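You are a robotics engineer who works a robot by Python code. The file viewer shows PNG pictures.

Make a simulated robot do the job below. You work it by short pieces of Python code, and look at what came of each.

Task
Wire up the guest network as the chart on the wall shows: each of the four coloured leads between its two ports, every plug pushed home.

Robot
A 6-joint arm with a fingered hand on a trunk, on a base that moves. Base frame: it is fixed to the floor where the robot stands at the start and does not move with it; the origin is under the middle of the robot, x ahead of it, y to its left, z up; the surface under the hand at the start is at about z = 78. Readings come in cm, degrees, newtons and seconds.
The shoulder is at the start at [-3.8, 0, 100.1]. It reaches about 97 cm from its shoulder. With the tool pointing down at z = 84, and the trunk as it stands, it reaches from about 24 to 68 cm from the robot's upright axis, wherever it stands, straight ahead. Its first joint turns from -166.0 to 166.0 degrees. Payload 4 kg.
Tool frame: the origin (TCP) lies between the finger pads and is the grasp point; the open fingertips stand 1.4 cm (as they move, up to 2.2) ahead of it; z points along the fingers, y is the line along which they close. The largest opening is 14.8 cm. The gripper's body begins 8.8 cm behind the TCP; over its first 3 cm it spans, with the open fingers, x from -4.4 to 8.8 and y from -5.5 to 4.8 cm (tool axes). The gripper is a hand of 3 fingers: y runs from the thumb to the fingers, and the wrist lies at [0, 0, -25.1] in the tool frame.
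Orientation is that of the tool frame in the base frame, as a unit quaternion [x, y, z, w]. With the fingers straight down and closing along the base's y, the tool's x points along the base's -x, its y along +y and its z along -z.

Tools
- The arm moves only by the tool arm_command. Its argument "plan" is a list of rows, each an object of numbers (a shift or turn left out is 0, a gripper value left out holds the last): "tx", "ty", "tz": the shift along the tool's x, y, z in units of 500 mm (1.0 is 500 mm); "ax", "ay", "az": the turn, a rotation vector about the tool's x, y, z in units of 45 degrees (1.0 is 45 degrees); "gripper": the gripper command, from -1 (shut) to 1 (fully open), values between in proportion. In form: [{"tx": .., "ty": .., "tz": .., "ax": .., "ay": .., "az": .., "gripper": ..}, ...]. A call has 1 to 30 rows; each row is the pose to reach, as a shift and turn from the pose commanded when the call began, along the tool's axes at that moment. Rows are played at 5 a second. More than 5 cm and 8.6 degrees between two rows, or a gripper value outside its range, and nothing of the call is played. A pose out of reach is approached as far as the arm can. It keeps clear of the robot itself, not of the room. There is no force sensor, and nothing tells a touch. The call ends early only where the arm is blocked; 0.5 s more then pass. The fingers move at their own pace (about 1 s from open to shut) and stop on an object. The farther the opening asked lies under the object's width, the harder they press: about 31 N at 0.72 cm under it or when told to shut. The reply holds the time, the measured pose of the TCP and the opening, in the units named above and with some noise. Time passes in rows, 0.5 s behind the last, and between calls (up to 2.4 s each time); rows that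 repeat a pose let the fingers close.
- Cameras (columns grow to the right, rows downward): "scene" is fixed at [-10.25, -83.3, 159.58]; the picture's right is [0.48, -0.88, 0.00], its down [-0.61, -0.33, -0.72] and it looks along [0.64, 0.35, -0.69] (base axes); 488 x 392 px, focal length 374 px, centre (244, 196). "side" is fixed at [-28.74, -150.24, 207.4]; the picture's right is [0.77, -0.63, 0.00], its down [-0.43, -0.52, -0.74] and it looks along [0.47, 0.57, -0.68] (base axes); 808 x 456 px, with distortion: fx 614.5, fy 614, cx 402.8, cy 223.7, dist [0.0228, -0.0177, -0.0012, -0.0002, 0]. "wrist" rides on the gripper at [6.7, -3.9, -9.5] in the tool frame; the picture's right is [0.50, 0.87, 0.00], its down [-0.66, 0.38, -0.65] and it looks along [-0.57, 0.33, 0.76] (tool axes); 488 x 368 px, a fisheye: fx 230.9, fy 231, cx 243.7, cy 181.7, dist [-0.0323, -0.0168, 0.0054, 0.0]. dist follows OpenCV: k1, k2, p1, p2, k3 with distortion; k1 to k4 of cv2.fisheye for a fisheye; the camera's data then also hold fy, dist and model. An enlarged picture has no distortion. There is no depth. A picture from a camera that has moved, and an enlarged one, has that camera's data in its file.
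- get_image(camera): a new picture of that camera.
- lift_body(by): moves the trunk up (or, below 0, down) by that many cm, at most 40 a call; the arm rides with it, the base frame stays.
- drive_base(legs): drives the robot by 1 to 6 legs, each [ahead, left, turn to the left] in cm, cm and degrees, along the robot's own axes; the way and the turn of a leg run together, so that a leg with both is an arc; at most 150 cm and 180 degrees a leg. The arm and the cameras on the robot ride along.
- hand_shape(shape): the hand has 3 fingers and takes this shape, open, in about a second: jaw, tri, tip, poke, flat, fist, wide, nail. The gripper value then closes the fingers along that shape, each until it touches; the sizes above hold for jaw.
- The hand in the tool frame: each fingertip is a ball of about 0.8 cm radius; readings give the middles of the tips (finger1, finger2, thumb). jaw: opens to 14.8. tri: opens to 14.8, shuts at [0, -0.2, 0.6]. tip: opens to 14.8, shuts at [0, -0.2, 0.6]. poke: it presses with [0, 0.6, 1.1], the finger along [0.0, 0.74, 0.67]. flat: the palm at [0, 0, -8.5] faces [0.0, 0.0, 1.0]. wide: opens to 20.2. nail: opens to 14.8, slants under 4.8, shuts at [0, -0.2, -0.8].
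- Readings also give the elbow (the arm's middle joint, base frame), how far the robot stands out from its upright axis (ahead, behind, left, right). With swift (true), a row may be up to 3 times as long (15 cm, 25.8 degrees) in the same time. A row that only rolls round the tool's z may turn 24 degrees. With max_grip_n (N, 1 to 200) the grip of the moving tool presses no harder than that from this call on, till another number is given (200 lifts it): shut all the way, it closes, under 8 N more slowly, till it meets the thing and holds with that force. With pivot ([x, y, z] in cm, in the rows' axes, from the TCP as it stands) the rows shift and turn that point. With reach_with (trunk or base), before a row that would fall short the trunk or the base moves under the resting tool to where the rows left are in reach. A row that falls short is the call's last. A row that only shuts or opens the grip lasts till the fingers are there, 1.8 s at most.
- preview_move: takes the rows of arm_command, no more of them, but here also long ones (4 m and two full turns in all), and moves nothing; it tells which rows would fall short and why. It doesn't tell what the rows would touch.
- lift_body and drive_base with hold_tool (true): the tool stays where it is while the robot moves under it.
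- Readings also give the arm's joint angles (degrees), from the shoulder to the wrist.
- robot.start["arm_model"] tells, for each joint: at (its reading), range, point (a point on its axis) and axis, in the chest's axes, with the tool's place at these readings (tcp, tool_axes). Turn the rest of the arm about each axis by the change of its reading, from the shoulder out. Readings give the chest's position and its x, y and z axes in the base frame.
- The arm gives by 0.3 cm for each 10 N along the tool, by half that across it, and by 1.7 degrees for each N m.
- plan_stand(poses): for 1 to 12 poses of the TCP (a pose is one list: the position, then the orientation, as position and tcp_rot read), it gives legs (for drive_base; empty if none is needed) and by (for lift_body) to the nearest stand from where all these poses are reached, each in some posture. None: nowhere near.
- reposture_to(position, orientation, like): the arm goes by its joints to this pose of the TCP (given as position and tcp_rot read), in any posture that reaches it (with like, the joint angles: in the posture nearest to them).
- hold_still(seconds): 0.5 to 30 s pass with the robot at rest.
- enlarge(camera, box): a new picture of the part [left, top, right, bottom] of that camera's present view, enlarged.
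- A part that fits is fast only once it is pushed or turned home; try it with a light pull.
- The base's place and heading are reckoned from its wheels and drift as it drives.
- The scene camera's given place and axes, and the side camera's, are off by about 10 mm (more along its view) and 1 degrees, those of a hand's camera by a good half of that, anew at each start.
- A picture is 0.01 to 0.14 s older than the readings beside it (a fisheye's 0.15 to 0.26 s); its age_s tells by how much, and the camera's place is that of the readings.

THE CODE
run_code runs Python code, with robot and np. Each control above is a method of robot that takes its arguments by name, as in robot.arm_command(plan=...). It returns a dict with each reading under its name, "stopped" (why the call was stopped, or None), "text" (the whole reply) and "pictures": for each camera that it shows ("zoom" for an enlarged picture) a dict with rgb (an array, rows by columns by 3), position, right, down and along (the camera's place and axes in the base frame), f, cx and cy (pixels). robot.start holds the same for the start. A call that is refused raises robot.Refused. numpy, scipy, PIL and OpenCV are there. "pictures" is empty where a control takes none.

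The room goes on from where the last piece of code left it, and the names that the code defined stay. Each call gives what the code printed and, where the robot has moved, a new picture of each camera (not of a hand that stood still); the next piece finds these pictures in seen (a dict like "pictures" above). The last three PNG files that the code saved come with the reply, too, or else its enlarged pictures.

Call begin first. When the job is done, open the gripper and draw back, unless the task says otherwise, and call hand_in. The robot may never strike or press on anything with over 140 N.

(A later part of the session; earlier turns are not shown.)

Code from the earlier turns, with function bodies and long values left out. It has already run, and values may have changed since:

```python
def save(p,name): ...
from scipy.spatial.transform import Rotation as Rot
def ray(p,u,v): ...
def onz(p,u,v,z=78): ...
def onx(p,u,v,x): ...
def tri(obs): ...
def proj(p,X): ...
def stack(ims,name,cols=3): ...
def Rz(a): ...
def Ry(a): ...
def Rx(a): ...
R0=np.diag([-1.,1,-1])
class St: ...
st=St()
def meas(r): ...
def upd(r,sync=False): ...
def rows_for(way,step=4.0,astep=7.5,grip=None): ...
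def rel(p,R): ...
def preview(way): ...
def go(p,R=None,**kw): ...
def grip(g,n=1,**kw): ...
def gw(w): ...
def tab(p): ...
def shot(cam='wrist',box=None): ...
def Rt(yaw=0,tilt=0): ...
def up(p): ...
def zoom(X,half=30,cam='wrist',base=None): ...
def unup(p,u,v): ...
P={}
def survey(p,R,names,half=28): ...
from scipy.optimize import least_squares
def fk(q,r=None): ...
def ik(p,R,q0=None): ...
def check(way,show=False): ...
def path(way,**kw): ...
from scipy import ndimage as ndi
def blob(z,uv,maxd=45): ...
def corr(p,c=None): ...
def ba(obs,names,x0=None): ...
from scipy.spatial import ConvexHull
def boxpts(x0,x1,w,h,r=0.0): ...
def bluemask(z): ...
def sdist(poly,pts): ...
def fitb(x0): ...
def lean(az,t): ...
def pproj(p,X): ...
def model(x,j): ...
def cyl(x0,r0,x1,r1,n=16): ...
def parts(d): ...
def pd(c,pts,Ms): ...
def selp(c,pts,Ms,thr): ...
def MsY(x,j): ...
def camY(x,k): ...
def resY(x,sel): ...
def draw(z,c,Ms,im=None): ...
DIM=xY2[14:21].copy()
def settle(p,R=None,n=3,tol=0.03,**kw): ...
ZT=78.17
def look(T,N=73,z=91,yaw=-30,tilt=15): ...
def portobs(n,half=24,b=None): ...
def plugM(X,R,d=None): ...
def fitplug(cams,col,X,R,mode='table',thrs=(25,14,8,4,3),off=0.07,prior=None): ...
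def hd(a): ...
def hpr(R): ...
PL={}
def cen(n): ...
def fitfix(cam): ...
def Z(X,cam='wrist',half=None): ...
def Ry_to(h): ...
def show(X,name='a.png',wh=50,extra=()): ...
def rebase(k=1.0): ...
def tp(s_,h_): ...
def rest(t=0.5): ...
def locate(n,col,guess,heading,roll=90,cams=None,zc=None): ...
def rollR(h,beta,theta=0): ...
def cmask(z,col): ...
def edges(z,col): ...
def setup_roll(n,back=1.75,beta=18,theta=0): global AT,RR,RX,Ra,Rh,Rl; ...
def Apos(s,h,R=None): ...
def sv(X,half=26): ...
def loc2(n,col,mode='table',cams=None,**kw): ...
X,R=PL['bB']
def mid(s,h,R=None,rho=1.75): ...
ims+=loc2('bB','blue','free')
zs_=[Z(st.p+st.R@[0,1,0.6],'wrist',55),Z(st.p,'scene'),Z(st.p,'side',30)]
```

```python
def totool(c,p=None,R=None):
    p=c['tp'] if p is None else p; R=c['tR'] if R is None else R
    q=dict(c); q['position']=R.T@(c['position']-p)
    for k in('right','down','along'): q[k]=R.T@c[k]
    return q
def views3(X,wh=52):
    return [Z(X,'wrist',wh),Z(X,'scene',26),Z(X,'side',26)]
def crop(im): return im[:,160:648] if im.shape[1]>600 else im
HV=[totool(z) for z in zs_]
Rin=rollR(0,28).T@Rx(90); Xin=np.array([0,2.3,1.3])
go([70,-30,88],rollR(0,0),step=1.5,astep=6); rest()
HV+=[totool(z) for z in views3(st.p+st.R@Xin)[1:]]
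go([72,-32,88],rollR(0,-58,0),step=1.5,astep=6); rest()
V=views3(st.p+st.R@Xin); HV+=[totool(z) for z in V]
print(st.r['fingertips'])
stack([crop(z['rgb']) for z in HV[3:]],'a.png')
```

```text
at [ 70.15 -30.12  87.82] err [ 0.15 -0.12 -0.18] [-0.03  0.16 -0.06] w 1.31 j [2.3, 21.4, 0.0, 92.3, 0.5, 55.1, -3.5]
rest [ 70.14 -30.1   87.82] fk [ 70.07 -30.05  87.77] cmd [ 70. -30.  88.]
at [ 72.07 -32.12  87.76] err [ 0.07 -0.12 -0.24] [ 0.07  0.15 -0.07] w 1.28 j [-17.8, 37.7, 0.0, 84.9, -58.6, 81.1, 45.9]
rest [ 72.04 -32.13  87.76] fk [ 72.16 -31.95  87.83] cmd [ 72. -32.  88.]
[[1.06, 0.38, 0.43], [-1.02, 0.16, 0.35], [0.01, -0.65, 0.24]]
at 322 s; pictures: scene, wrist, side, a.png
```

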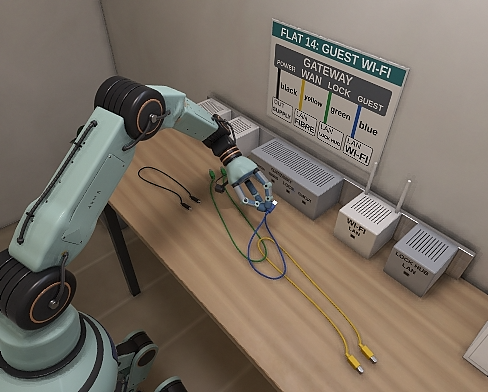

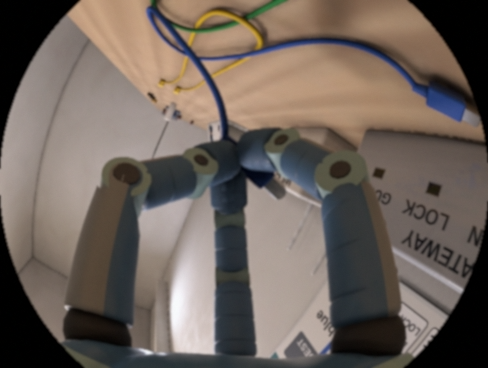

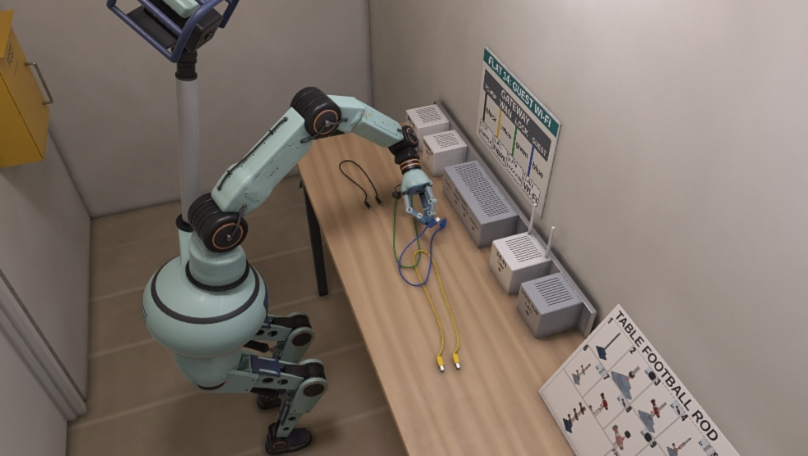

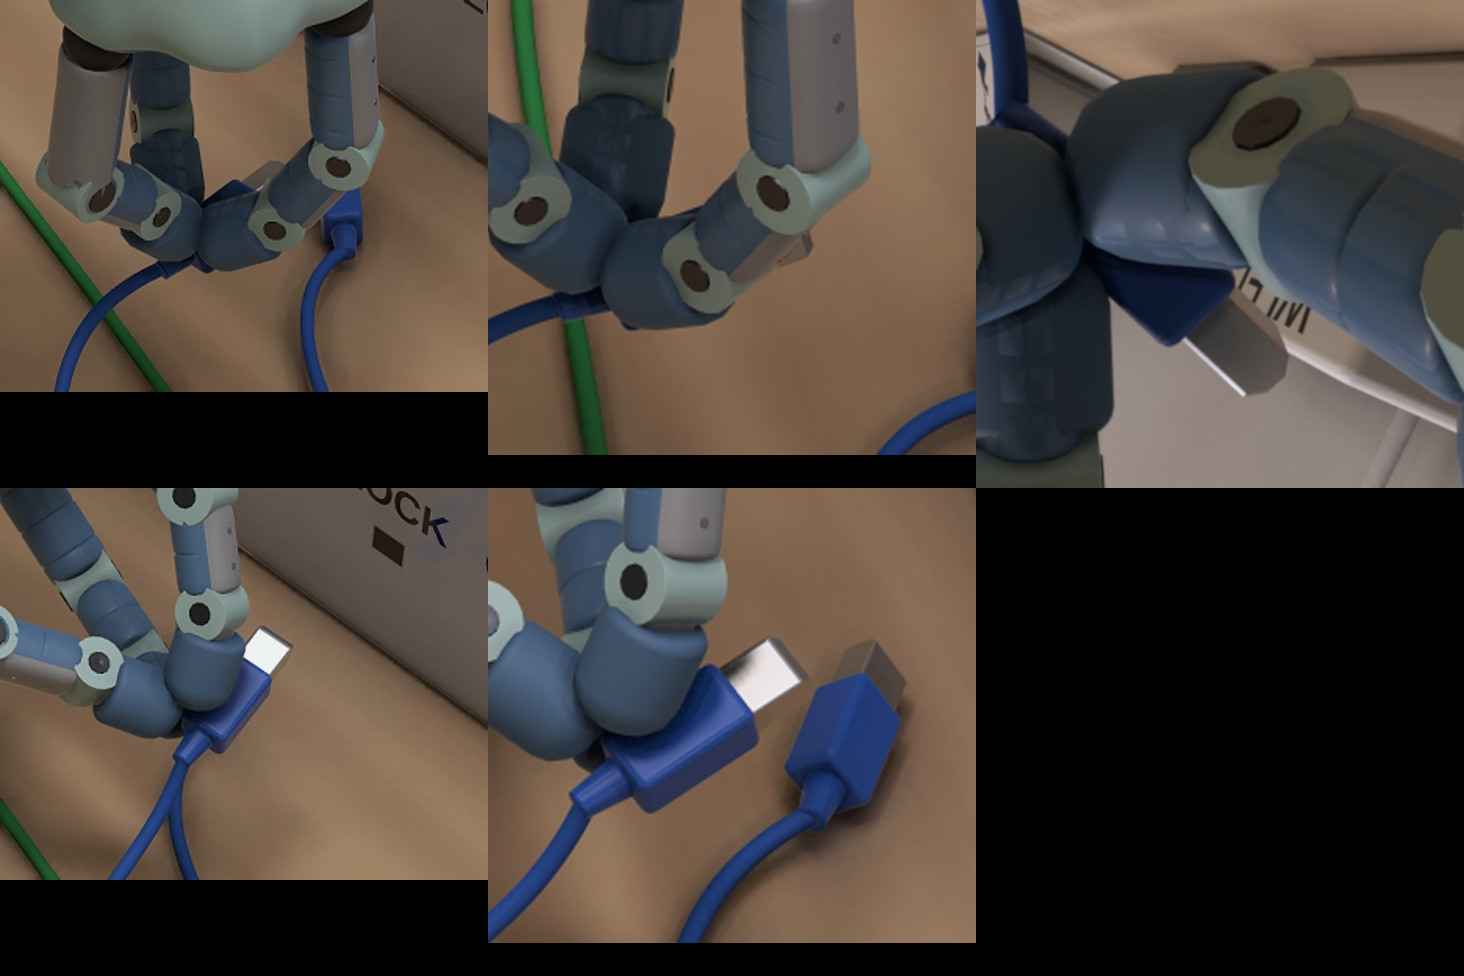

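```python
Rin=rollR(0,28).T@Rx(90)
cams=[HV[5],HV[6],HV[7],HV[1]]
best=None
for dy in(-15,0,15):
  for X0 in([0,2.1,1.2],[0.2,2.1,0.7]):
    R_=Rin@Rot.from_euler('z',dy,degrees=True).as_matrix()
    Xo,Ro,ims,sd=fitplug(cams[:3],'blue',X0,R_,'free',thrs=(30,20,12,8,4,3),off=0.12)
    M=plugM(Xo,Ro); sc=sum(np.sum(np.exp(-(pd(c_,edges(c_,'blue'),M)/5)**2)) for c_ in cams[:3])
    print(Xo,hpr(st.R@Ro),sd,round(sc))
    if best is None or sc>best[0]: best=(sc,Xo,Ro,ims)
stack([crop(i) for i in best[3]],'a.png')
```

```text
[1.14 2.33 0.51] [ 0.16 -2.91 10.72] [0.15 0.15 0.13 0.97 3.69 2.03] 32
[1.18 2.49 0.46] [ 0.23 -4.49  6.86] [0.17 0.14 0.13 1.05 2.24 1.3 ] 36
[0.12 1.87 1.28] [ 2.59 -2.14 14.6 ] [0.18 0.2  0.09 0.93 8.19 2.1 ] 101
[1.16 2.47 0.48] [ 1.51 -2.44 11.35] [0.17 0.14 0.13 0.95 3.45 2.42] 34
[-0.52  2.18  1.16] [ 13.79 -12.47  22.41] [0.18 0.14 0.11 0.48 2.01 2.1 ] 227
[1.11 1.91 0.42] [16.43 -8.78  4.5 ] [0.2  0.34 0.17 1.37 5.49 3.12] 74
at 322 s; pictures: a.png
```

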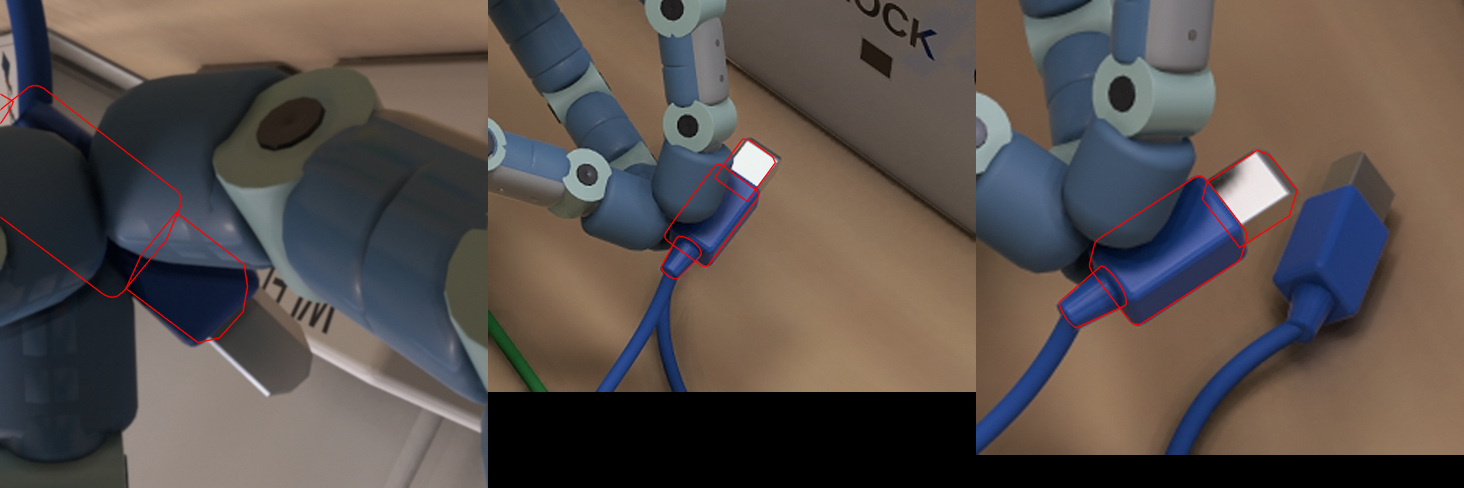

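```python
def fingmask(z,col):
    m=cmask(z,col); a=ndi.gaussian_filter(z['rgb'].astype(float),(0.7,0.7,0)); s_=a.sum(2)+10
    fing=((a[...,2]-a[...,0])/s_>0.05)|((a[...,1]-a[...,0])/s_>0.012)
    return ndi.binary_dilation(ndi.binary_opening(fing&~ndi.binary_dilation(m,iterations=1),iterations=2),iterations=4)
def nose_edges(c,Ms,col,rng):
    """strongest colour edges across the nose outline"""
    a=ndi.gaussian_filter(c['rgb'].astype(float),(0.8,0.8,0)); F=c.setdefault('_f',None)
    if F is None: F=c['_f']=fingmask(c,col)
    uv=pproj(c,Ms[2]); poly=uv[ConvexHull(uv).vertices]; body=pproj(c,Ms[0]); cen_=poly.mean(0); out=[]; H,W=F.shape
    for p,q in zip(poly,np.roll(poly,-1,0)):
        Ln=np.linalg.norm(q-p)
        if Ln<4: continue
        t=(q-p)/Ln; n=np.array([t[1],-t[0]]); n*=np.sign(n@(p-cen_))
        for s_ in np.arange(2,Ln-1,3):
            x=p+t*s_
            if sdist(body,x[None])[0]<5 or not(rng+3<x[0]<W-rng-3 and rng+3<x[1]<H-rng-3) or F[int(x[1]),int(x[0])]: continue
            k=np.arange(-rng,rng+.1,.5); pr=np.mean([np.stack([ndi.map_coordinates(a[...,ch],(x[1]+n[1]*k+t[1]*o,x[0]+n[0]*k+t[0]*o),order=1) for ch in range(3)],1) for o in(-1.5,0,1.5)],0)
            lum=pr.sum(1)+30; g=np.linalg.norm(np.gradient(pr/lum[:,None],axis=0),axis=1)*4+np.abs(np.gradient(np.log(lum)))
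            j=np.argmax(g*np.exp(-0.5*(k/rng/0.8)**2))
            if g[j]>0.015 and 0<j<len(k)-1: out.append(x+n*k[j])
    return np.array(out).reshape(-1,2)
def fit2(cams,col,X,R,pts=(),thrs=(12,8,5,3),off=None,prior=(1,1,1,20,20,20),D=None,PARTS=None):
    E=[edges(c,col) for c in cams]; n=len(cams); X=np.array(X,float); pr=np.array(prior,float)
    off=np.array([0.02 if c['cam']=='wrist' else 0.2 for c in cams] if off is None else off).repeat(3)
    base=PARTS or (parts(DIM) if col!='black' else BLK)
    def pose(x): return X+x[:3],Rot.from_rotvec(np.radians(x[3:6])).as_matrix()@R
    def MM(x): Xo,Ro=pose(x); return [m@Ro.T+Xo for m in base]
    def cam(x,k):
        c=dict(cams[k]); c['position']=c['position']+x[6+3*k:9+3*k]; return c
    def fp(x):
        Xo,Ro=pose(x); return np.array([pproj(cam(x,k),(Ro@np.array(m)+Xo)[None])[0]-uv for k,m,uv in pts]).ravel()
    x=np.zeros(6+3*n)
    for c in cams:
        if c.get('_f') is None: c['_f']=fingmask(c,col)
    if len(pts): x=least_squares(lambda x:np.r_[fp(x)/3,x[:6]/pr,x[6:]/off],x).x
    for thr in thrs:
        M=MM(x); sel=[E[k][selp(cam(x,k),E[k],M,thr)] if len(E[k]) else E[k] for k in range(n)]; NE=[nose_edges(cam(x,k),M,col,max(thr,4)) for k in range(n)]
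        def f(x):
            M=MM(x)
            return np.r_[np.concatenate([np.r_[pd(cam(x,k),sel[k],M)*0.35,sdist(pproj(cam(x,k),M[2]),NE[k])*0.6] for k in range(n)]),fp(x)/4,x[:6]/pr,x[6:]/off]
        s=least_squares(f,x,loss='soft_l1',f_scale=0.7,max_nfev=15); x=s.x
    Xo,Ro=pose(x); M=MM(x); ims=[]
    for k in range(n):
        im=draw(cams[k],cam(x,k),M)
        for p in NE[k]: im[int(round(p[1])),int(round(p[0]))]=(0,255,0)
        ims.append(crop(im))
    fit2.sd=np.sqrt(np.diag(np.linalg.inv(s.jac.T@s.jac)))[:6]; fit2.off=x[6:].reshape(-1,3); fit2.cams=[cam(x,k) for k in range(n)]
    return Xo,Ro,ims
TIP=(1.35,0,0); BOOT=(-3.54,0,0)
Xo,Ro,ims=fit2([HV[5],HV[6],HV[7]],'blue',best[1],best[2],pts=[(0,TIP,(300,378)),(1,TIP,(279,147)),(1,BOOT,(181,268)),(2,TIP,(790-488+160,171)),(2,BOOT,(577-488+160,315))])
print(Xo,hpr(st.R@Ro),fit2.sd,fit2.off); stack(ims,'a.png')
```

```text
[-0.62  2.63  1.12] [ 10.55 -16.71  20.19] [0.06 0.05 0.08 0.22 0.68 0.39] [[ 0.   -0.   -0.  ]
 [-0.6   0.06  0.05]
 [-0.41  0.23  0.02]]
at 322 s; pictures: a.png
```

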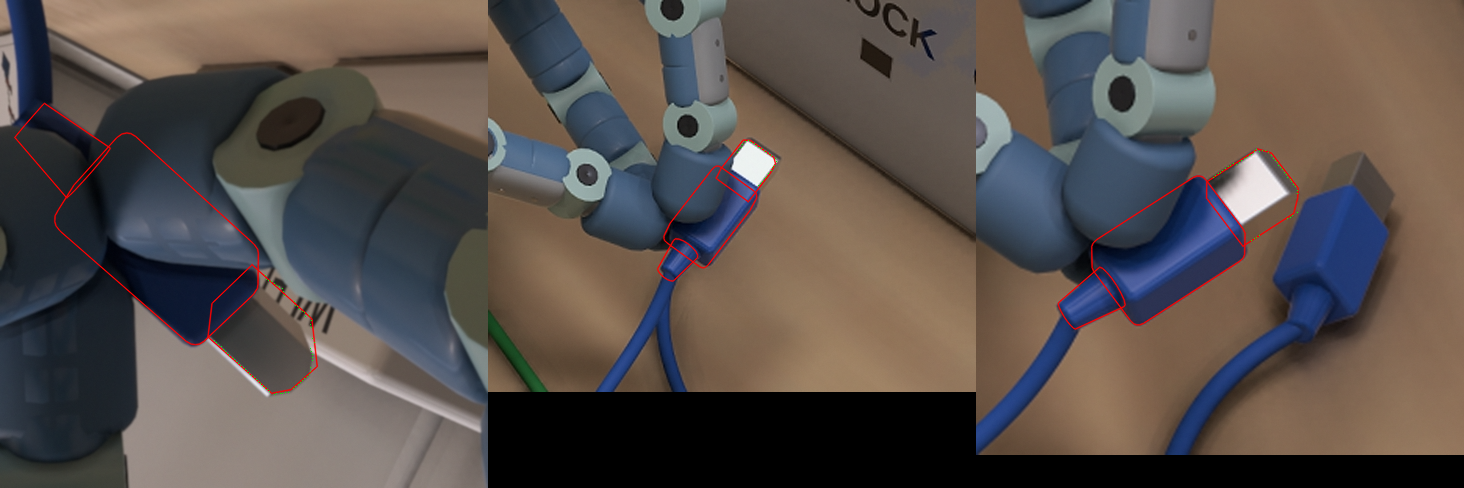

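```python
Xin,Rin=Xo.copy(),Ro.copy()
WV=[V]
for h,b in [(40,-58),(5,-80),(-35,-60)]:
    go([71,-32,89],rollR(h,b,0),step=1.5,astep=5); rest()
    WV.append(views3(st.p+st.R@(Xin-Rin[:,0])))
print(st.r['fingertips'])
ims=[]
for V_ in WV[1:]:
    for z in V_: ims.append(crop(draw(z,totool(z),plugM(Xin,Rin))))
stack(ims,'a.png')
```

```text
at [ 71.15 -32.14  88.74] err [ 0.15 -0.14 -0.26] [ 0.04  0.16 -0.11] w 1.28 j [-16.9, 20.0, 0.0, 119.7, -94.5, 53.4, 54.1]
rest [ 71.17 -32.15  88.76] fk [ 71.13 -32.08  88.77] cmd [ 71. -32.  89.]
at [ 71.06 -32.09  88.73] err [ 0.06 -0.09 -0.27] [-0.05 -0.05 -0.07] w 1.28 j [-21.5, 44.1, 0.0, 88.9, -74.4, 93.9, 56.0]
rest [ 71.03 -32.1   88.73] fk [ 71.15 -31.92  88.79] cmd [ 71. -32.  89.]
at [ 71.16 -32.14  88.76] err [ 0.16 -0.14 -0.24] [ 0.06 -0.05 -0.09] w 1.27 j [-12.1, 54.1, 0.0, 49.6, -42.0, 111.5, 48.3]
rest [ 71.17 -32.15  88.77] fk [ 71.16 -32.07  88.79] cmd [ 71. -32.  89.]
[[1.05, 0.41, 0.39], [-0.96, -0.06, 0.31], [0.01, -0.65, 0.24]]
at 330 s; pictures: scene, wrist, side, a.png
```

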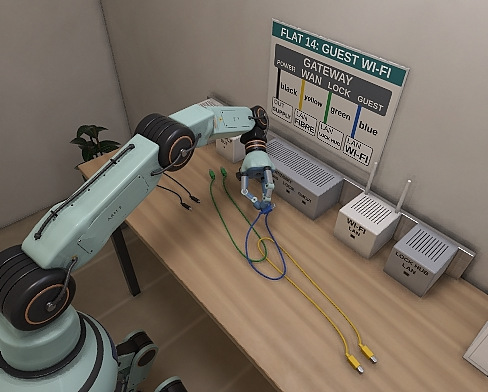

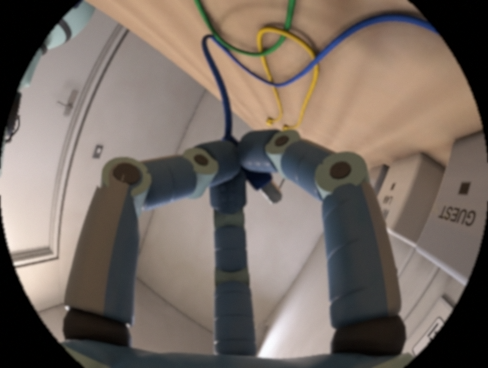

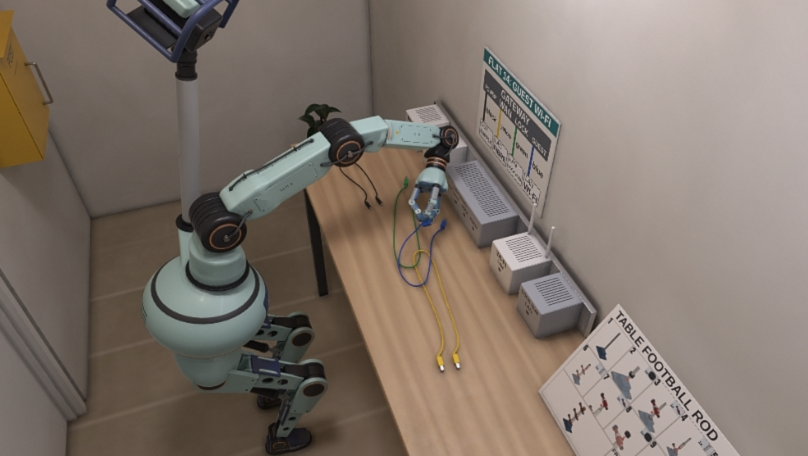

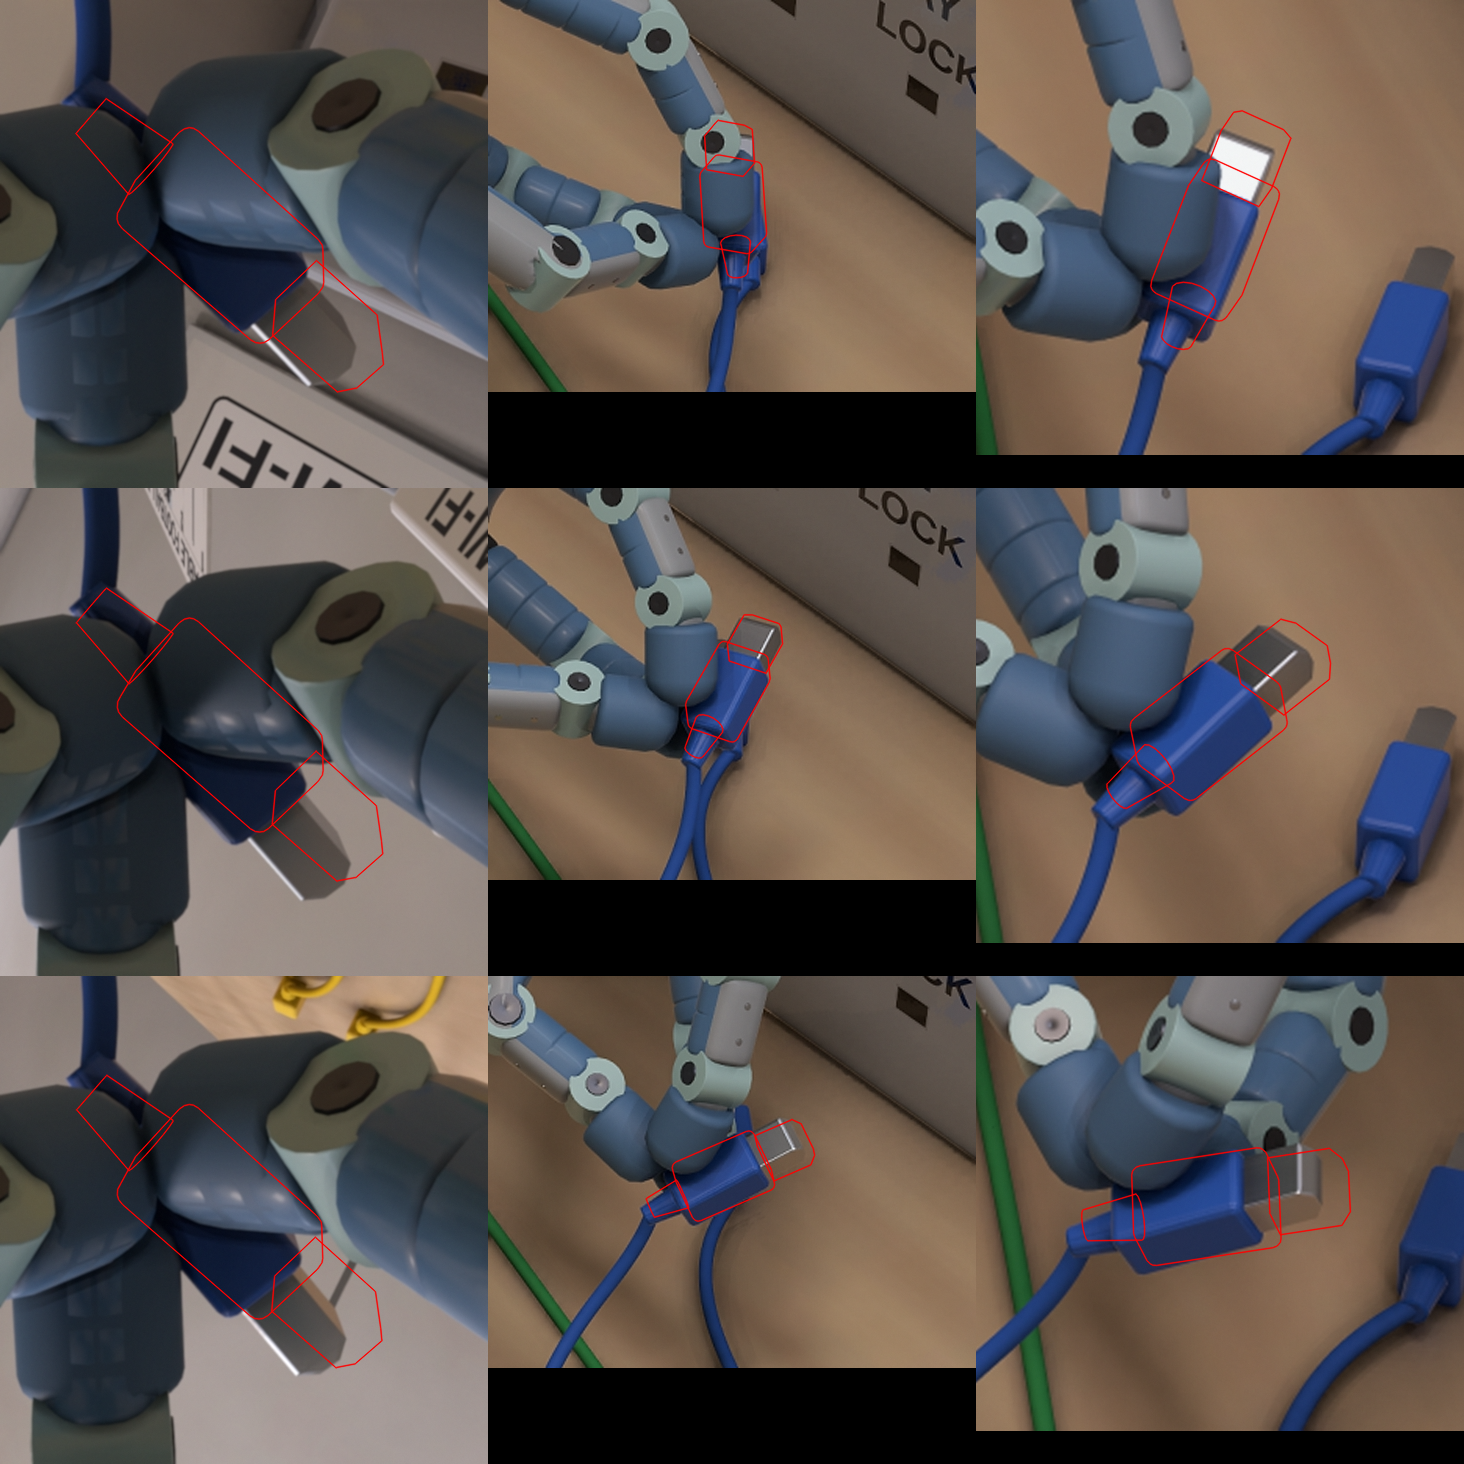

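```python
go([72,-32,87],rollR(0,-65,0),step=1.5,astep=5)
ims=[]; box=[215,120,319,224]
for i in range(3):
    rest(3); print(st.r['fingertips']); z=corr(shot('wrist',box)); ims.append(z['rgb'])
V=views3(st.p+st.R@(Xin-Rin[:,0]))
stack(ims+[crop(z['rgb']) for z in V],'a.png')
```

```text
at [ 72.12 -32.06  86.78] err [ 0.12 -0.06 -0.22] [0.33 0.13 0.33] w 1.28 j [-19.0, 41.6, 0.0, 84.2, -63.0, 85.2, 49.7]
rest [ 72.14 -32.05  86.77] fk [ 72.07 -31.99  86.81] cmd [ 72. -32.  87.]
[[1.05, 0.41, 0.39], [-0.96, -0.06, 0.31], [0.01, -0.65, 0.24]]
rest [ 72.14 -32.05  86.77] fk [ 72.07 -31.99  86.81] cmd [ 72. -32.  87.]
[[1.05, 0.41, 0.39], [-0.96, -0.06, 0.31], [0.01, -0.65, 0.24]]
rest [ 72.14 -32.05  86.77] fk [ 72.07 -31.99  86.81] cmd [ 72. -32.  87.]
[[1.05, 0.41, 0.39], [-0.96, -0.06, 0.31], [0.01, -0.65, 0.24]]
at 341 s; pictures: scene, wrist, side, a.png
```

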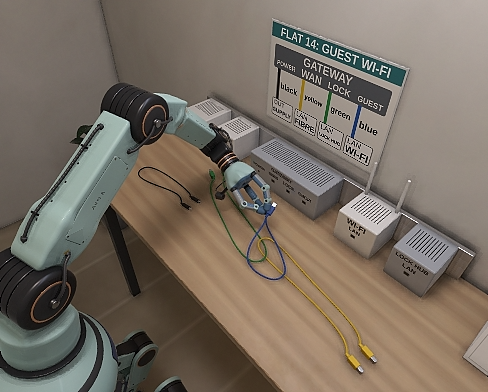

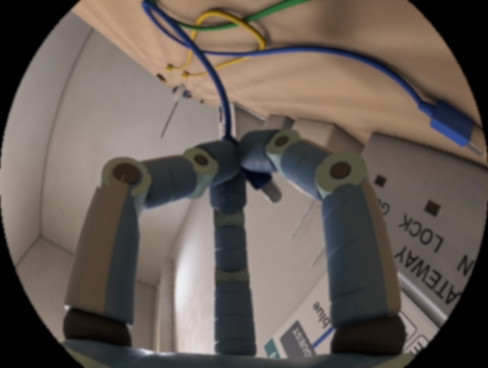

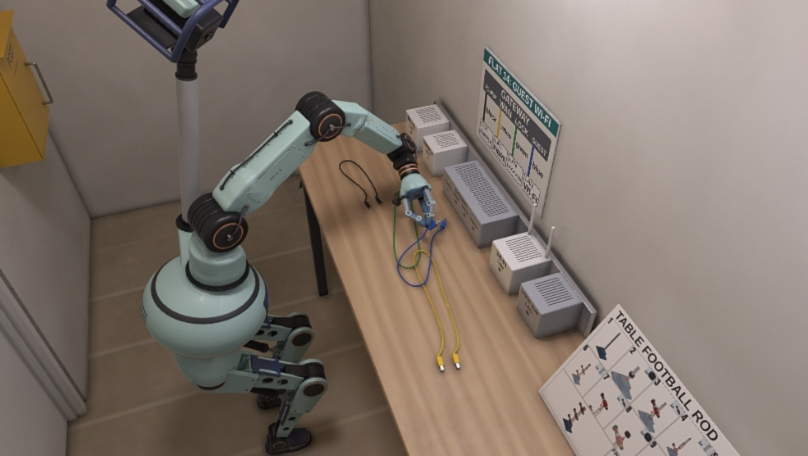

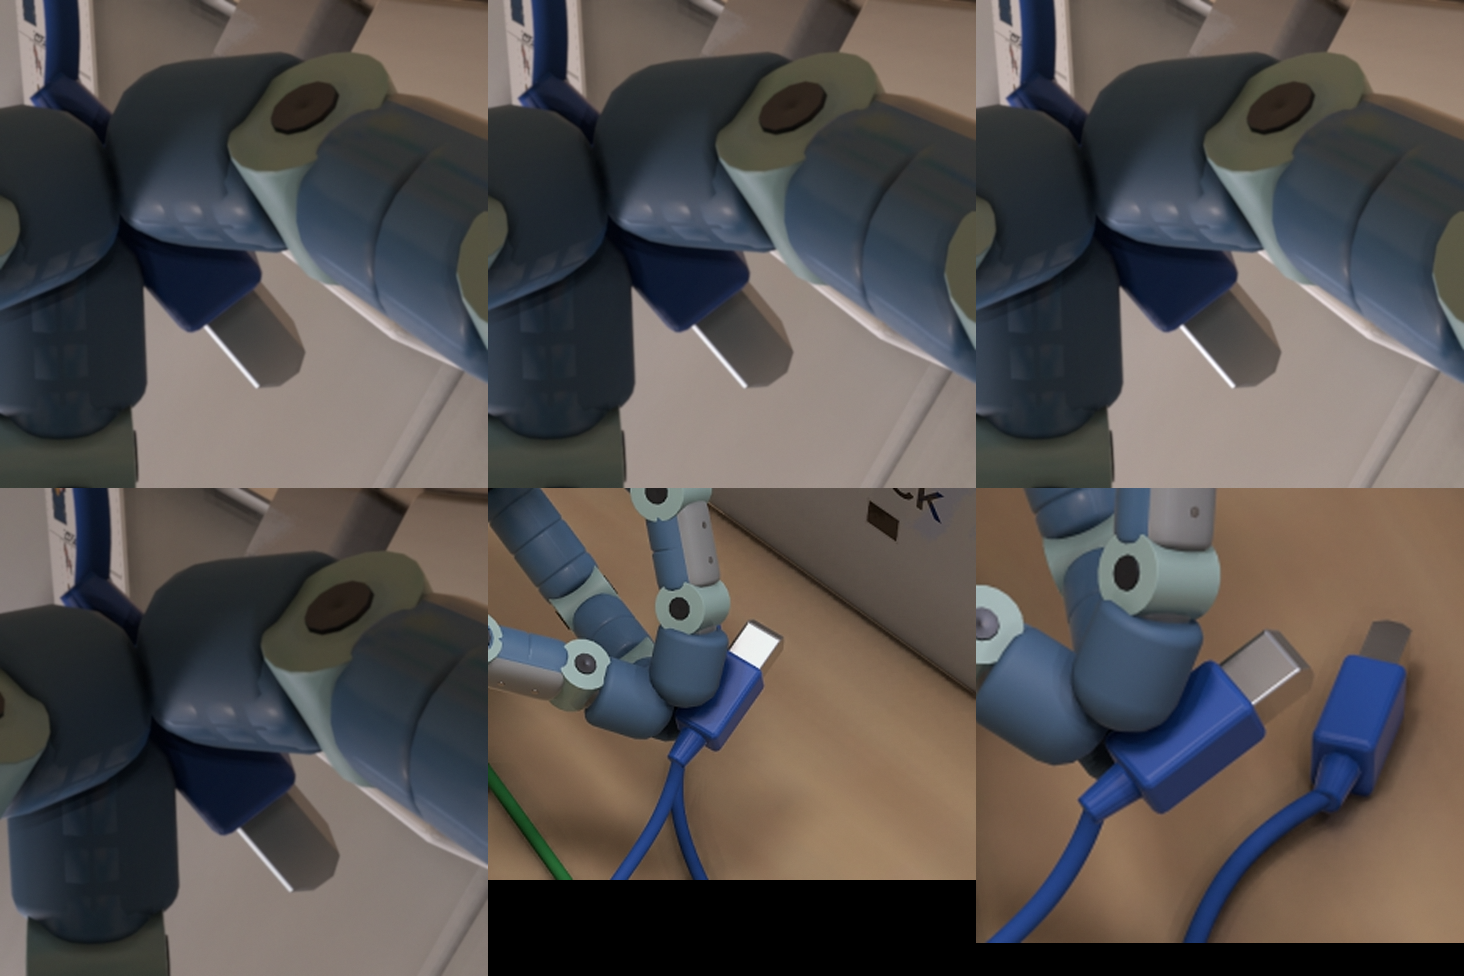

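```python
cams=[totool(z) for z in V]+[totool(z) for z in WV[2][1:]]+[totool(z) for z in WV[3][1:]]
pts=[(0,TIP,(322,880-488)),(1,TIP,(769-488,628-488)),(1,BOOT,(677-488,757-488)),(2,TIP,(1297-976+160,655-488)),(2,BOOT,(1087-976+160,810-488)),
 (3,BOOT,(692-488,760-488)),(4,BOOT,(1104-976+160,815-488)),(5,BOOT,(647-488,1216-976)),(6,BOOT,(1073-976+160,1240-976)),(5,TIP,(799-488,1138-976)),(6,TIP,(1317-976+160,1180-976))]
Xin,Rin,ims=fit2(cams,'blue',Xin,Rin,pts=pts)
print(Xin,hpr(st.R@Rin),fit2.sd); print([c_['tR']@o for c_,o in zip(cams,fit2.off)]); stack(ims,'a.png',4)
```

```text
[-1.03  2.35  1.17] [ 10.84 -21.94   3.3 ] [0.05 0.04 0.06 0.19 0.44 0.31]
[array([-0.  ,  0.01, -0.01]), array([ 0.02, -0.25,  0.44]), array([ 0.15, -0.38,  0.57]), array([-0.02, -0.06,  0.32]), array([ 0.  , -0.35,  0.66]), array([-0.  , -0.  ,  0.11]), array([ 0.07, -0.15,  0.25])]
at 341 s; pictures: a.png
```

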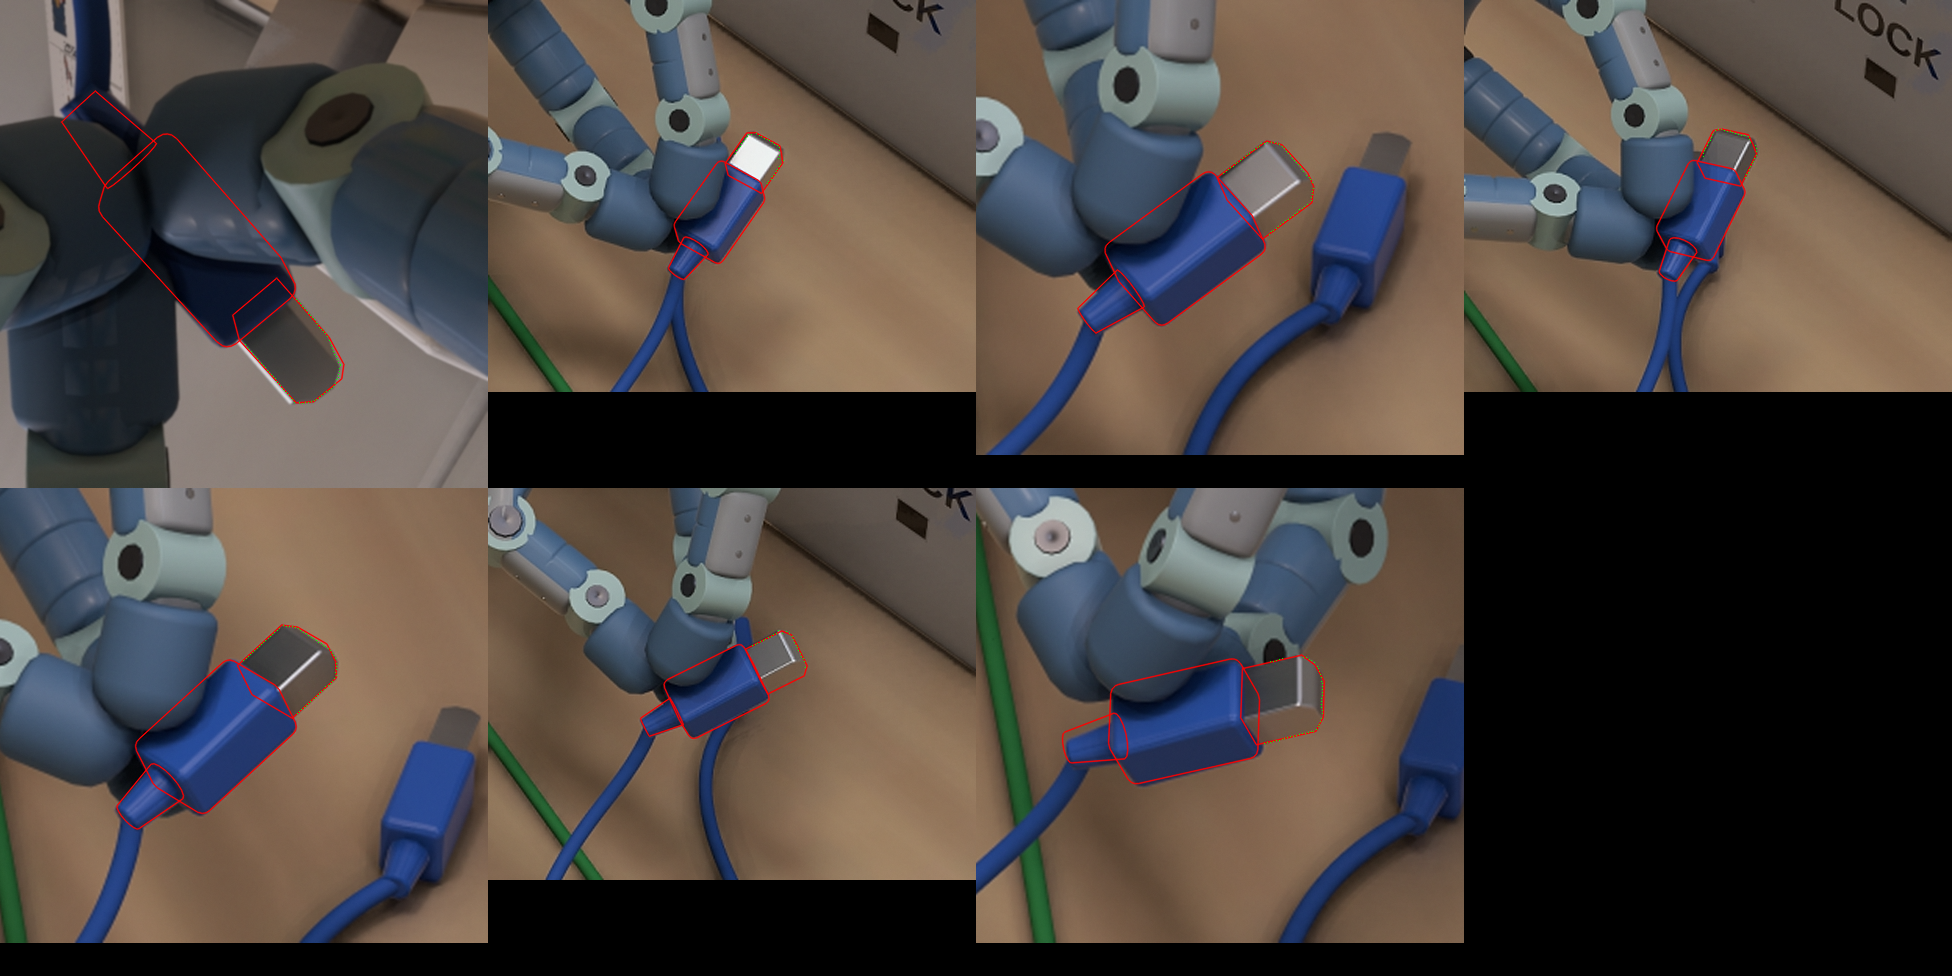

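```python
for n,f in zip(['A f1','B f2','thumb'],st.r['fingertips']):
    q=Rin.T@(np.array(f)-Xin); d=np.maximum(np.abs(q-[-1.25,0,0])-[1.25,.75,.6],0); print(n,q,np.linalg.norm(d))
print(Rin)
def caps(z):
    a=z['rgb'].astype(float); L_=a.mean(2)
    ring=(a[...,1]-a[...,0]>3)&(a[...,1]-a[...,2]>-2)&(L_>70)
    hole=ndi.binary_fill_holes(ndi.binary_closing(ring,iterations=1))&~ring; L,k=ndi.label(ndi.binary_opening(hole,iterations=2))
    return [np.array(ndi.center_of_mass(L==i))[::-1].round(1) for i in range(1,k+1) if (L==i).sum()>60]
for nm,V_ in(('V',V),('WV1',WV[1]),('WV2',WV[2]),('WV3',WV[3])):
    for z in V_[1:]: print(nm,z['cam'],caps(z))
b=totool(corr(shot()))
# wrist view: caps lie 0.85 beside the finger's plane
for nm,uv,ang,sgn in [('thumb PIP',(124,175),-90,1),('thumb DIP',(202,161),-90,1),('f1 PIP',(341,171),30,-1),('f1 DIP',(282,141),30,-1)]:
    o,d=ray(b,*uv); e=hd(ang); nrm=hd(ang+90)*sgn
    for off in(0.8,0.95):
        X=o+d*(off-o@nrm)/(d@nrm); print(nm,off,'rho',round(X@e,2),'z',round(X[2],2))
```

```text
A f1 [-2.06  1.89 -0.93] 1.1847063448003419
B f2 [-1.93  1.31  1.05] 0.7167623148591884
thumb [-2.71  1.86  0.41] 1.1281555850782257
[[-0.26  0.37 -0.89]
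 [ 0.91 -0.21 -0.36]
 [-0.32 -0.9  -0.28]]
V scene [array([190.7, 120.2]), array([ 97.2, 175.3])]
V side [array([310.2,  84.5]), array([165.5, 134.8])]
WV1 scene [array([169.7,  40.3]), array([224.1, 142. ]), array([157.5, 232.6])]
WV1 side [array([334. , 129.1]), array([195.3, 237.2])]
WV2 scene [array([170. , 115.1]), array([ 90.6, 193.4])]
WV2 side [array([290.2,  73.7]), array([155.1, 163. ])]
WV3 scene [array([199.7,  96.7]), array([108.9, 107.5])]
WV3 side [array([235.7,  48.2]), array([545.2,  49.6]), array([340. ,  57.4])]
thumb PIP 0.8 rho 4.49 z -4.21
thumb PIP 0.95 rho 4.46 z -4.35
thumb DIP 0.8 rho 2.08 z -1.91
thumb DIP 0.95 rho 2.11 z -2.11
f1 PIP 0.8 rho 4.25 z -3.98
f1 PIP 0.95 rho 4.23 z -4.14
f1 DIP 0.8 rho 2.64 z -0.9
f1 DIP 0.95 rho 2.67 z -1.14
at 341 s; pictures: none, as the robot has not moved
```

```python
def RZ(h,beta,theta,single='thumb'):
    a=hd(h); l=hd(h+90); base=Rz(h+{'thumb':90,'f1':-150}[single])@R0
    return Rot.from_rotvec(a*np.radians(beta)).as_matrix()@Rot.from_rotvec(-l*np.radians(theta)).as_matrix()@base
def iks(p,R):
    out=[]
    for s0 in([0,30,0,90,-60,60,0],[0,30,0,90,60,60,0],[0,30,0,90,-60,-60,0],[0,30,0,90,60,-60,0]):
        for j6 in(-120,0,120):
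            q,e=ik(np.array(p,float),R,s0[:6]+[j6]); q=(q+180)%360-180
            if e<0.05 and q[3]>0 and not any(np.abs(q-o).max()<2 for o in out): out.append(q)
    return [o.round().astype(int).tolist() for o in out]
for n in ['GUEST','WAN','WIFI','HUB','FIBRE']:
    print(n,iks(P[n]+[-3,0.7,0],RZ(0,-72,45)))
for h in(90,60,30,0,-30,-60,-90):
    print(h,iks([70,-30,79.5],RZ(h,18,45)))
```

```text
GUEST [[-12, 43, 0, 103, -120, 67, -98], [-12, 43, 0, 103, 60, -67, 82]]
WAN [[-25, 47, 0, 94, -106, 72, -106], [-25, 47, 0, 94, 74, -72, 74]]
WIFI [[8, 43, 0, 104, -140, 59, -90], [8, 43, 0, 104, 40, -59, 90]]
HUB [[25, 48, 0, 93, -157, 48, -84], [25, 48, 0, 93, 23, -48, 96]]
FIBRE []
90 [[18, 48, 0, 72, -140, -85, -119], [18, 48, 0, 72, 40, 85, 61]]
60 [[22, 38, 0, 96, -121, -65, -116], [22, 38, 0, 96, 59, 65, 64]]
30 [[21, 29, 0, 116, -90, -47, -122], [21, 29, 0, 116, 90, 47, 58]]
0 [[12, 23, 0, 130, -41, -37, -140], [12, 23, 0, 130, 139, 37, 40]]
-30 [[-3, 22, 0, 133, -160, 35, 18], [-3, 22, 0, 133, 20, -35, -162]]
-60 [[-15, 27, 0, 122, -104, 42, -3], [-15, 27, 0, 122, 76, -42, 177]]
-90 [[-18, 34, 0, 103, -67, 58, -14], [-18, 34, 0, 103, 113, -58, 166]]
at 341 s; pictures: none, as the robot has not moved
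```

```python
Xc=Xin+Rin@[-0.14,0.45,-0.1]
def hand_for(Xw,Rw,Xi,Ri):
    R=Rw@Ri.T; return np.array(Xw,float)-R@Xi,R
p,R=hand_for([74.5,-21.5,ZT+0.75],Rz(66)@Rx(90),Xc,Rin); print(p,hpr(R@R0.T))
path([(np.array([70,-28,88.]),rollR(20,-20)),(p+[0,0,4],R)],step=1.5,astep=5); rest(); rebase()
go(p+[0,0,0.15],R,step=0.5)
ims=[sv(p-[0,0,1],30)]
grip(gw(2.6),4); ims.append(sv(p-[0,0,1],30))
go(p+[0,0,7],R,step=1); ims.append(sv(p-[0,0,1],30))
stack(ims,'a.png')
```

```text
[ 74.05 -23.38  80.41] [ -7.45  21.78 -13.1 ]
at [ 74.1  -23.43  84.29] err [ 0.04 -0.06 -0.12] [-0.12  0.08  0.02] w 1.28 j [-8.3, 49.2, 0.0, 49.7, -9.0, 94.3, -76.4]
rest [ 74.09 -23.42  84.27] fk [ 74.19 -23.41  84.28] cmd [ 74.05 -23.38  84.41]
at [ 74.1  -23.5   80.55] err [ 0.04 -0.12 -0.01] [ 0.15 -0.14  0.01] w 1.28 j [-8.1, 51.5, 0.0, 51.5, -8.7, 89.9, -75.9]
grip 2.72 [[1.78, 1.08, 0.6], [-1.77, 1.12, 0.61], [0.03, -2.06, 0.63]] None
at [ 74.12 -23.47  87.42] err [ 0.06 -0.09  0.01] [ 0.26 -0.12 -0.01] w 2.72 j [-8.3, 46.9, 0.0, 48.9, -8.8, 96.9, -76.8]
at 353 s; pictures: scene, wrist, side, a.png
```

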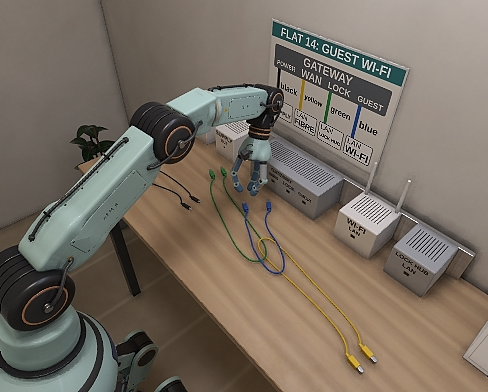

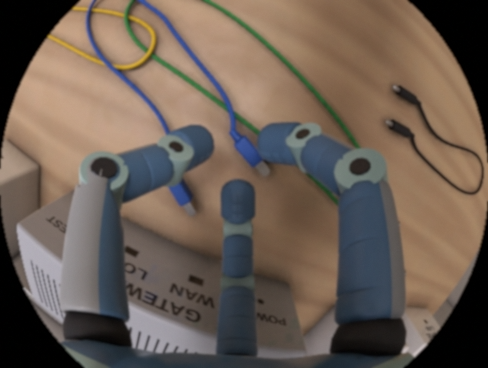

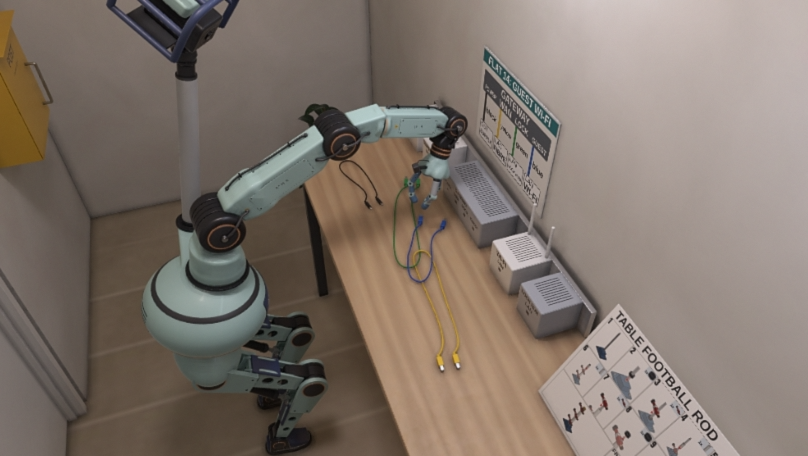

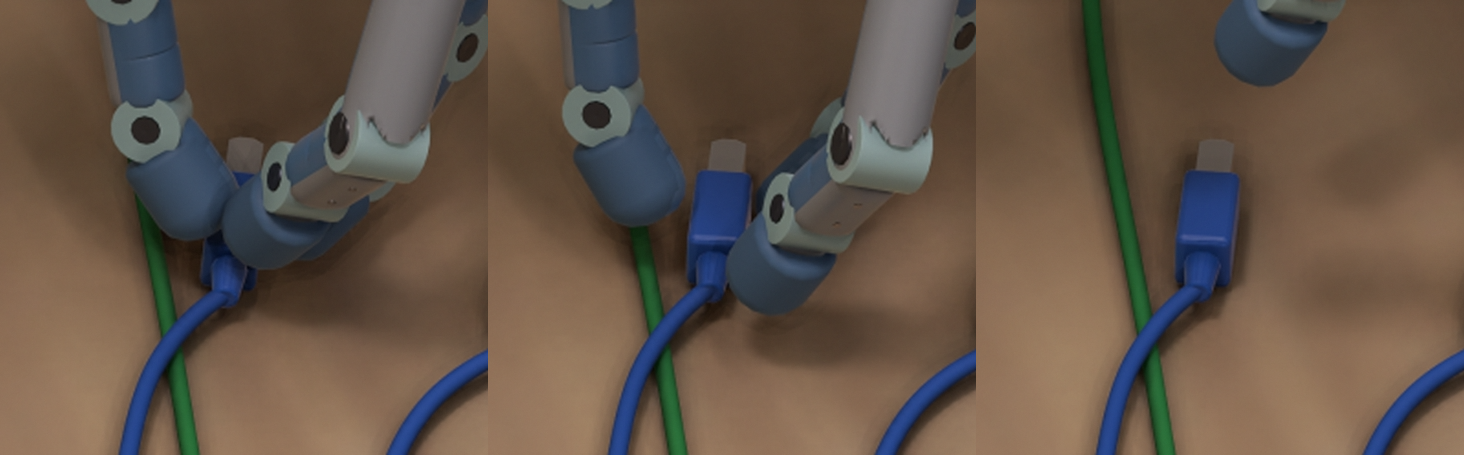

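```python
def handpts(rho=1.6,rt=None):
    Pn=[];rad=[];nm=[]
    for ang,n,r_ in((30,'f1',rho),(150,'f2',rho),(-90,'th',rho if rt is None else rt)):
        e=hd(ang); pip=4.05+0.42*r_; dip=r_+1.5-0.12*max(0,r_-2)
        for rr,z_,ra,k in((r_,0.6,0.82,'tip'),(dip,-1.05,0.98,'dip'),((dip+pip)/2,-2.5,0.85,'mid'),(pip,-3.9,1.05,'pip'),(3.8,-8.6,1.1,'base'),(3.6,-10,1.9,'lobe')):
            Pn.append(e*rr+[0,0,z_]); rad.append(ra); nm.append(n+k)
    for q,ra,k in(([0,0,-12.5],4.6,'palm'),([0,0,-17],4.2,'flange'),([0,0,-21],4.5,'w1'),([0,0,-25.1],6.0,'wrist'),([7.2,-4.15,-10.2],2.0,'cam')):
        Pn.append(np.array(q,float)); rad.append(ra); nm.append(k)
    return np.array(Pn),np.array(rad),nm
def clear(p,R,rho=1.6,rt=None,quiet=False):
    Pn,rad,nm=handpts(rho,rt); W=Pn@R.T+p
    t=W[:,2]-rad-ZT; dN=(85.62+0.0052*(W[:,1]+26))-W[:,0]; dz=W[:,2]-88.6
    b=np.where((dN>0)&(dz>0),np.hypot(dN,dz),np.maximum(dN,dz))-rad
    if not quiet: print('table:',[(nm[i],round(t[i],2)) for i in np.argsort(t)[:4]],'boxes:',[(nm[i],round(b[i],2)) for i in np.argsort(b)[:3]])
    return t.min(),b.min()
def zgrasp_pose(n,back=2.0,beta=15,theta=40,rho=2.0,hB=0.88):
    X,Rp=PL[n]; h=hpr(Rp)[0]; R=RZ(h,beta,theta)
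    m=np.array([X[0],X[1],ZT])-hd(h)*back+[0,0,hB+1.35*np.sin(np.radians(beta))]
    return m-R@np.array([0,0.72,0.6]),R
grip(gw(2.4),3)
go([71,-26,90],Ry_to(66),quiet=True); go([71,-26,90],Rz(-160)@R0,quiet=True,astep=8); go([72,-25,89],RZ(66,0,0),quiet=True)
PL['bB']=(np.array([74.4,-21.3,78.92]),Rz(67)@Rx(90))
p,R=zgrasp_pose('bB'); clear(p,R,2.0)
go(p+[0,0,5]-R[:,2]*2,R); rest(); rebase()
ims=locate('bB','blue',cen('bB'),66,cams=[Z(cen('bB'),'wrist',50)])
stack(ims+[Z(cen('bB'),'scene')['rgb']],'a.png')
```

```text
grip 2.52 [[1.7, 1.04, 0.42], [-1.7, 0.98, 0.43], [0.05, -2.02, 0.63]] None
table: [('f1tip', np.float64(-0.21)), ('f1dip', np.float64(0.05)), ('f2tip', np.float64(0.68)), ('f1mid', np.float64(0.88))] boxes: [('cam', np.float64(2.12)), ('palm', np.float64(7.98)), ('f1pip', np.float64(8.26))]
at [ 73.89 -24.62  86.76] err [ 0.12 -0.2  -0.01] [ 0.31 -0.05 -0.26] w 2.47 j [13.8, 32.9, 0.0, 86.0, 49.2, 67.9, 77.0]
rest [ 73.86 -24.62  86.75] fk [ 73.87 -24.59  86.74] cmd [ 73.77 -24.42  86.77]
bB [ 74.54 -21.53  78.94] [64.77  0.   90.  ]
at 363 s; pictures: scene, wrist, side, a.png
```

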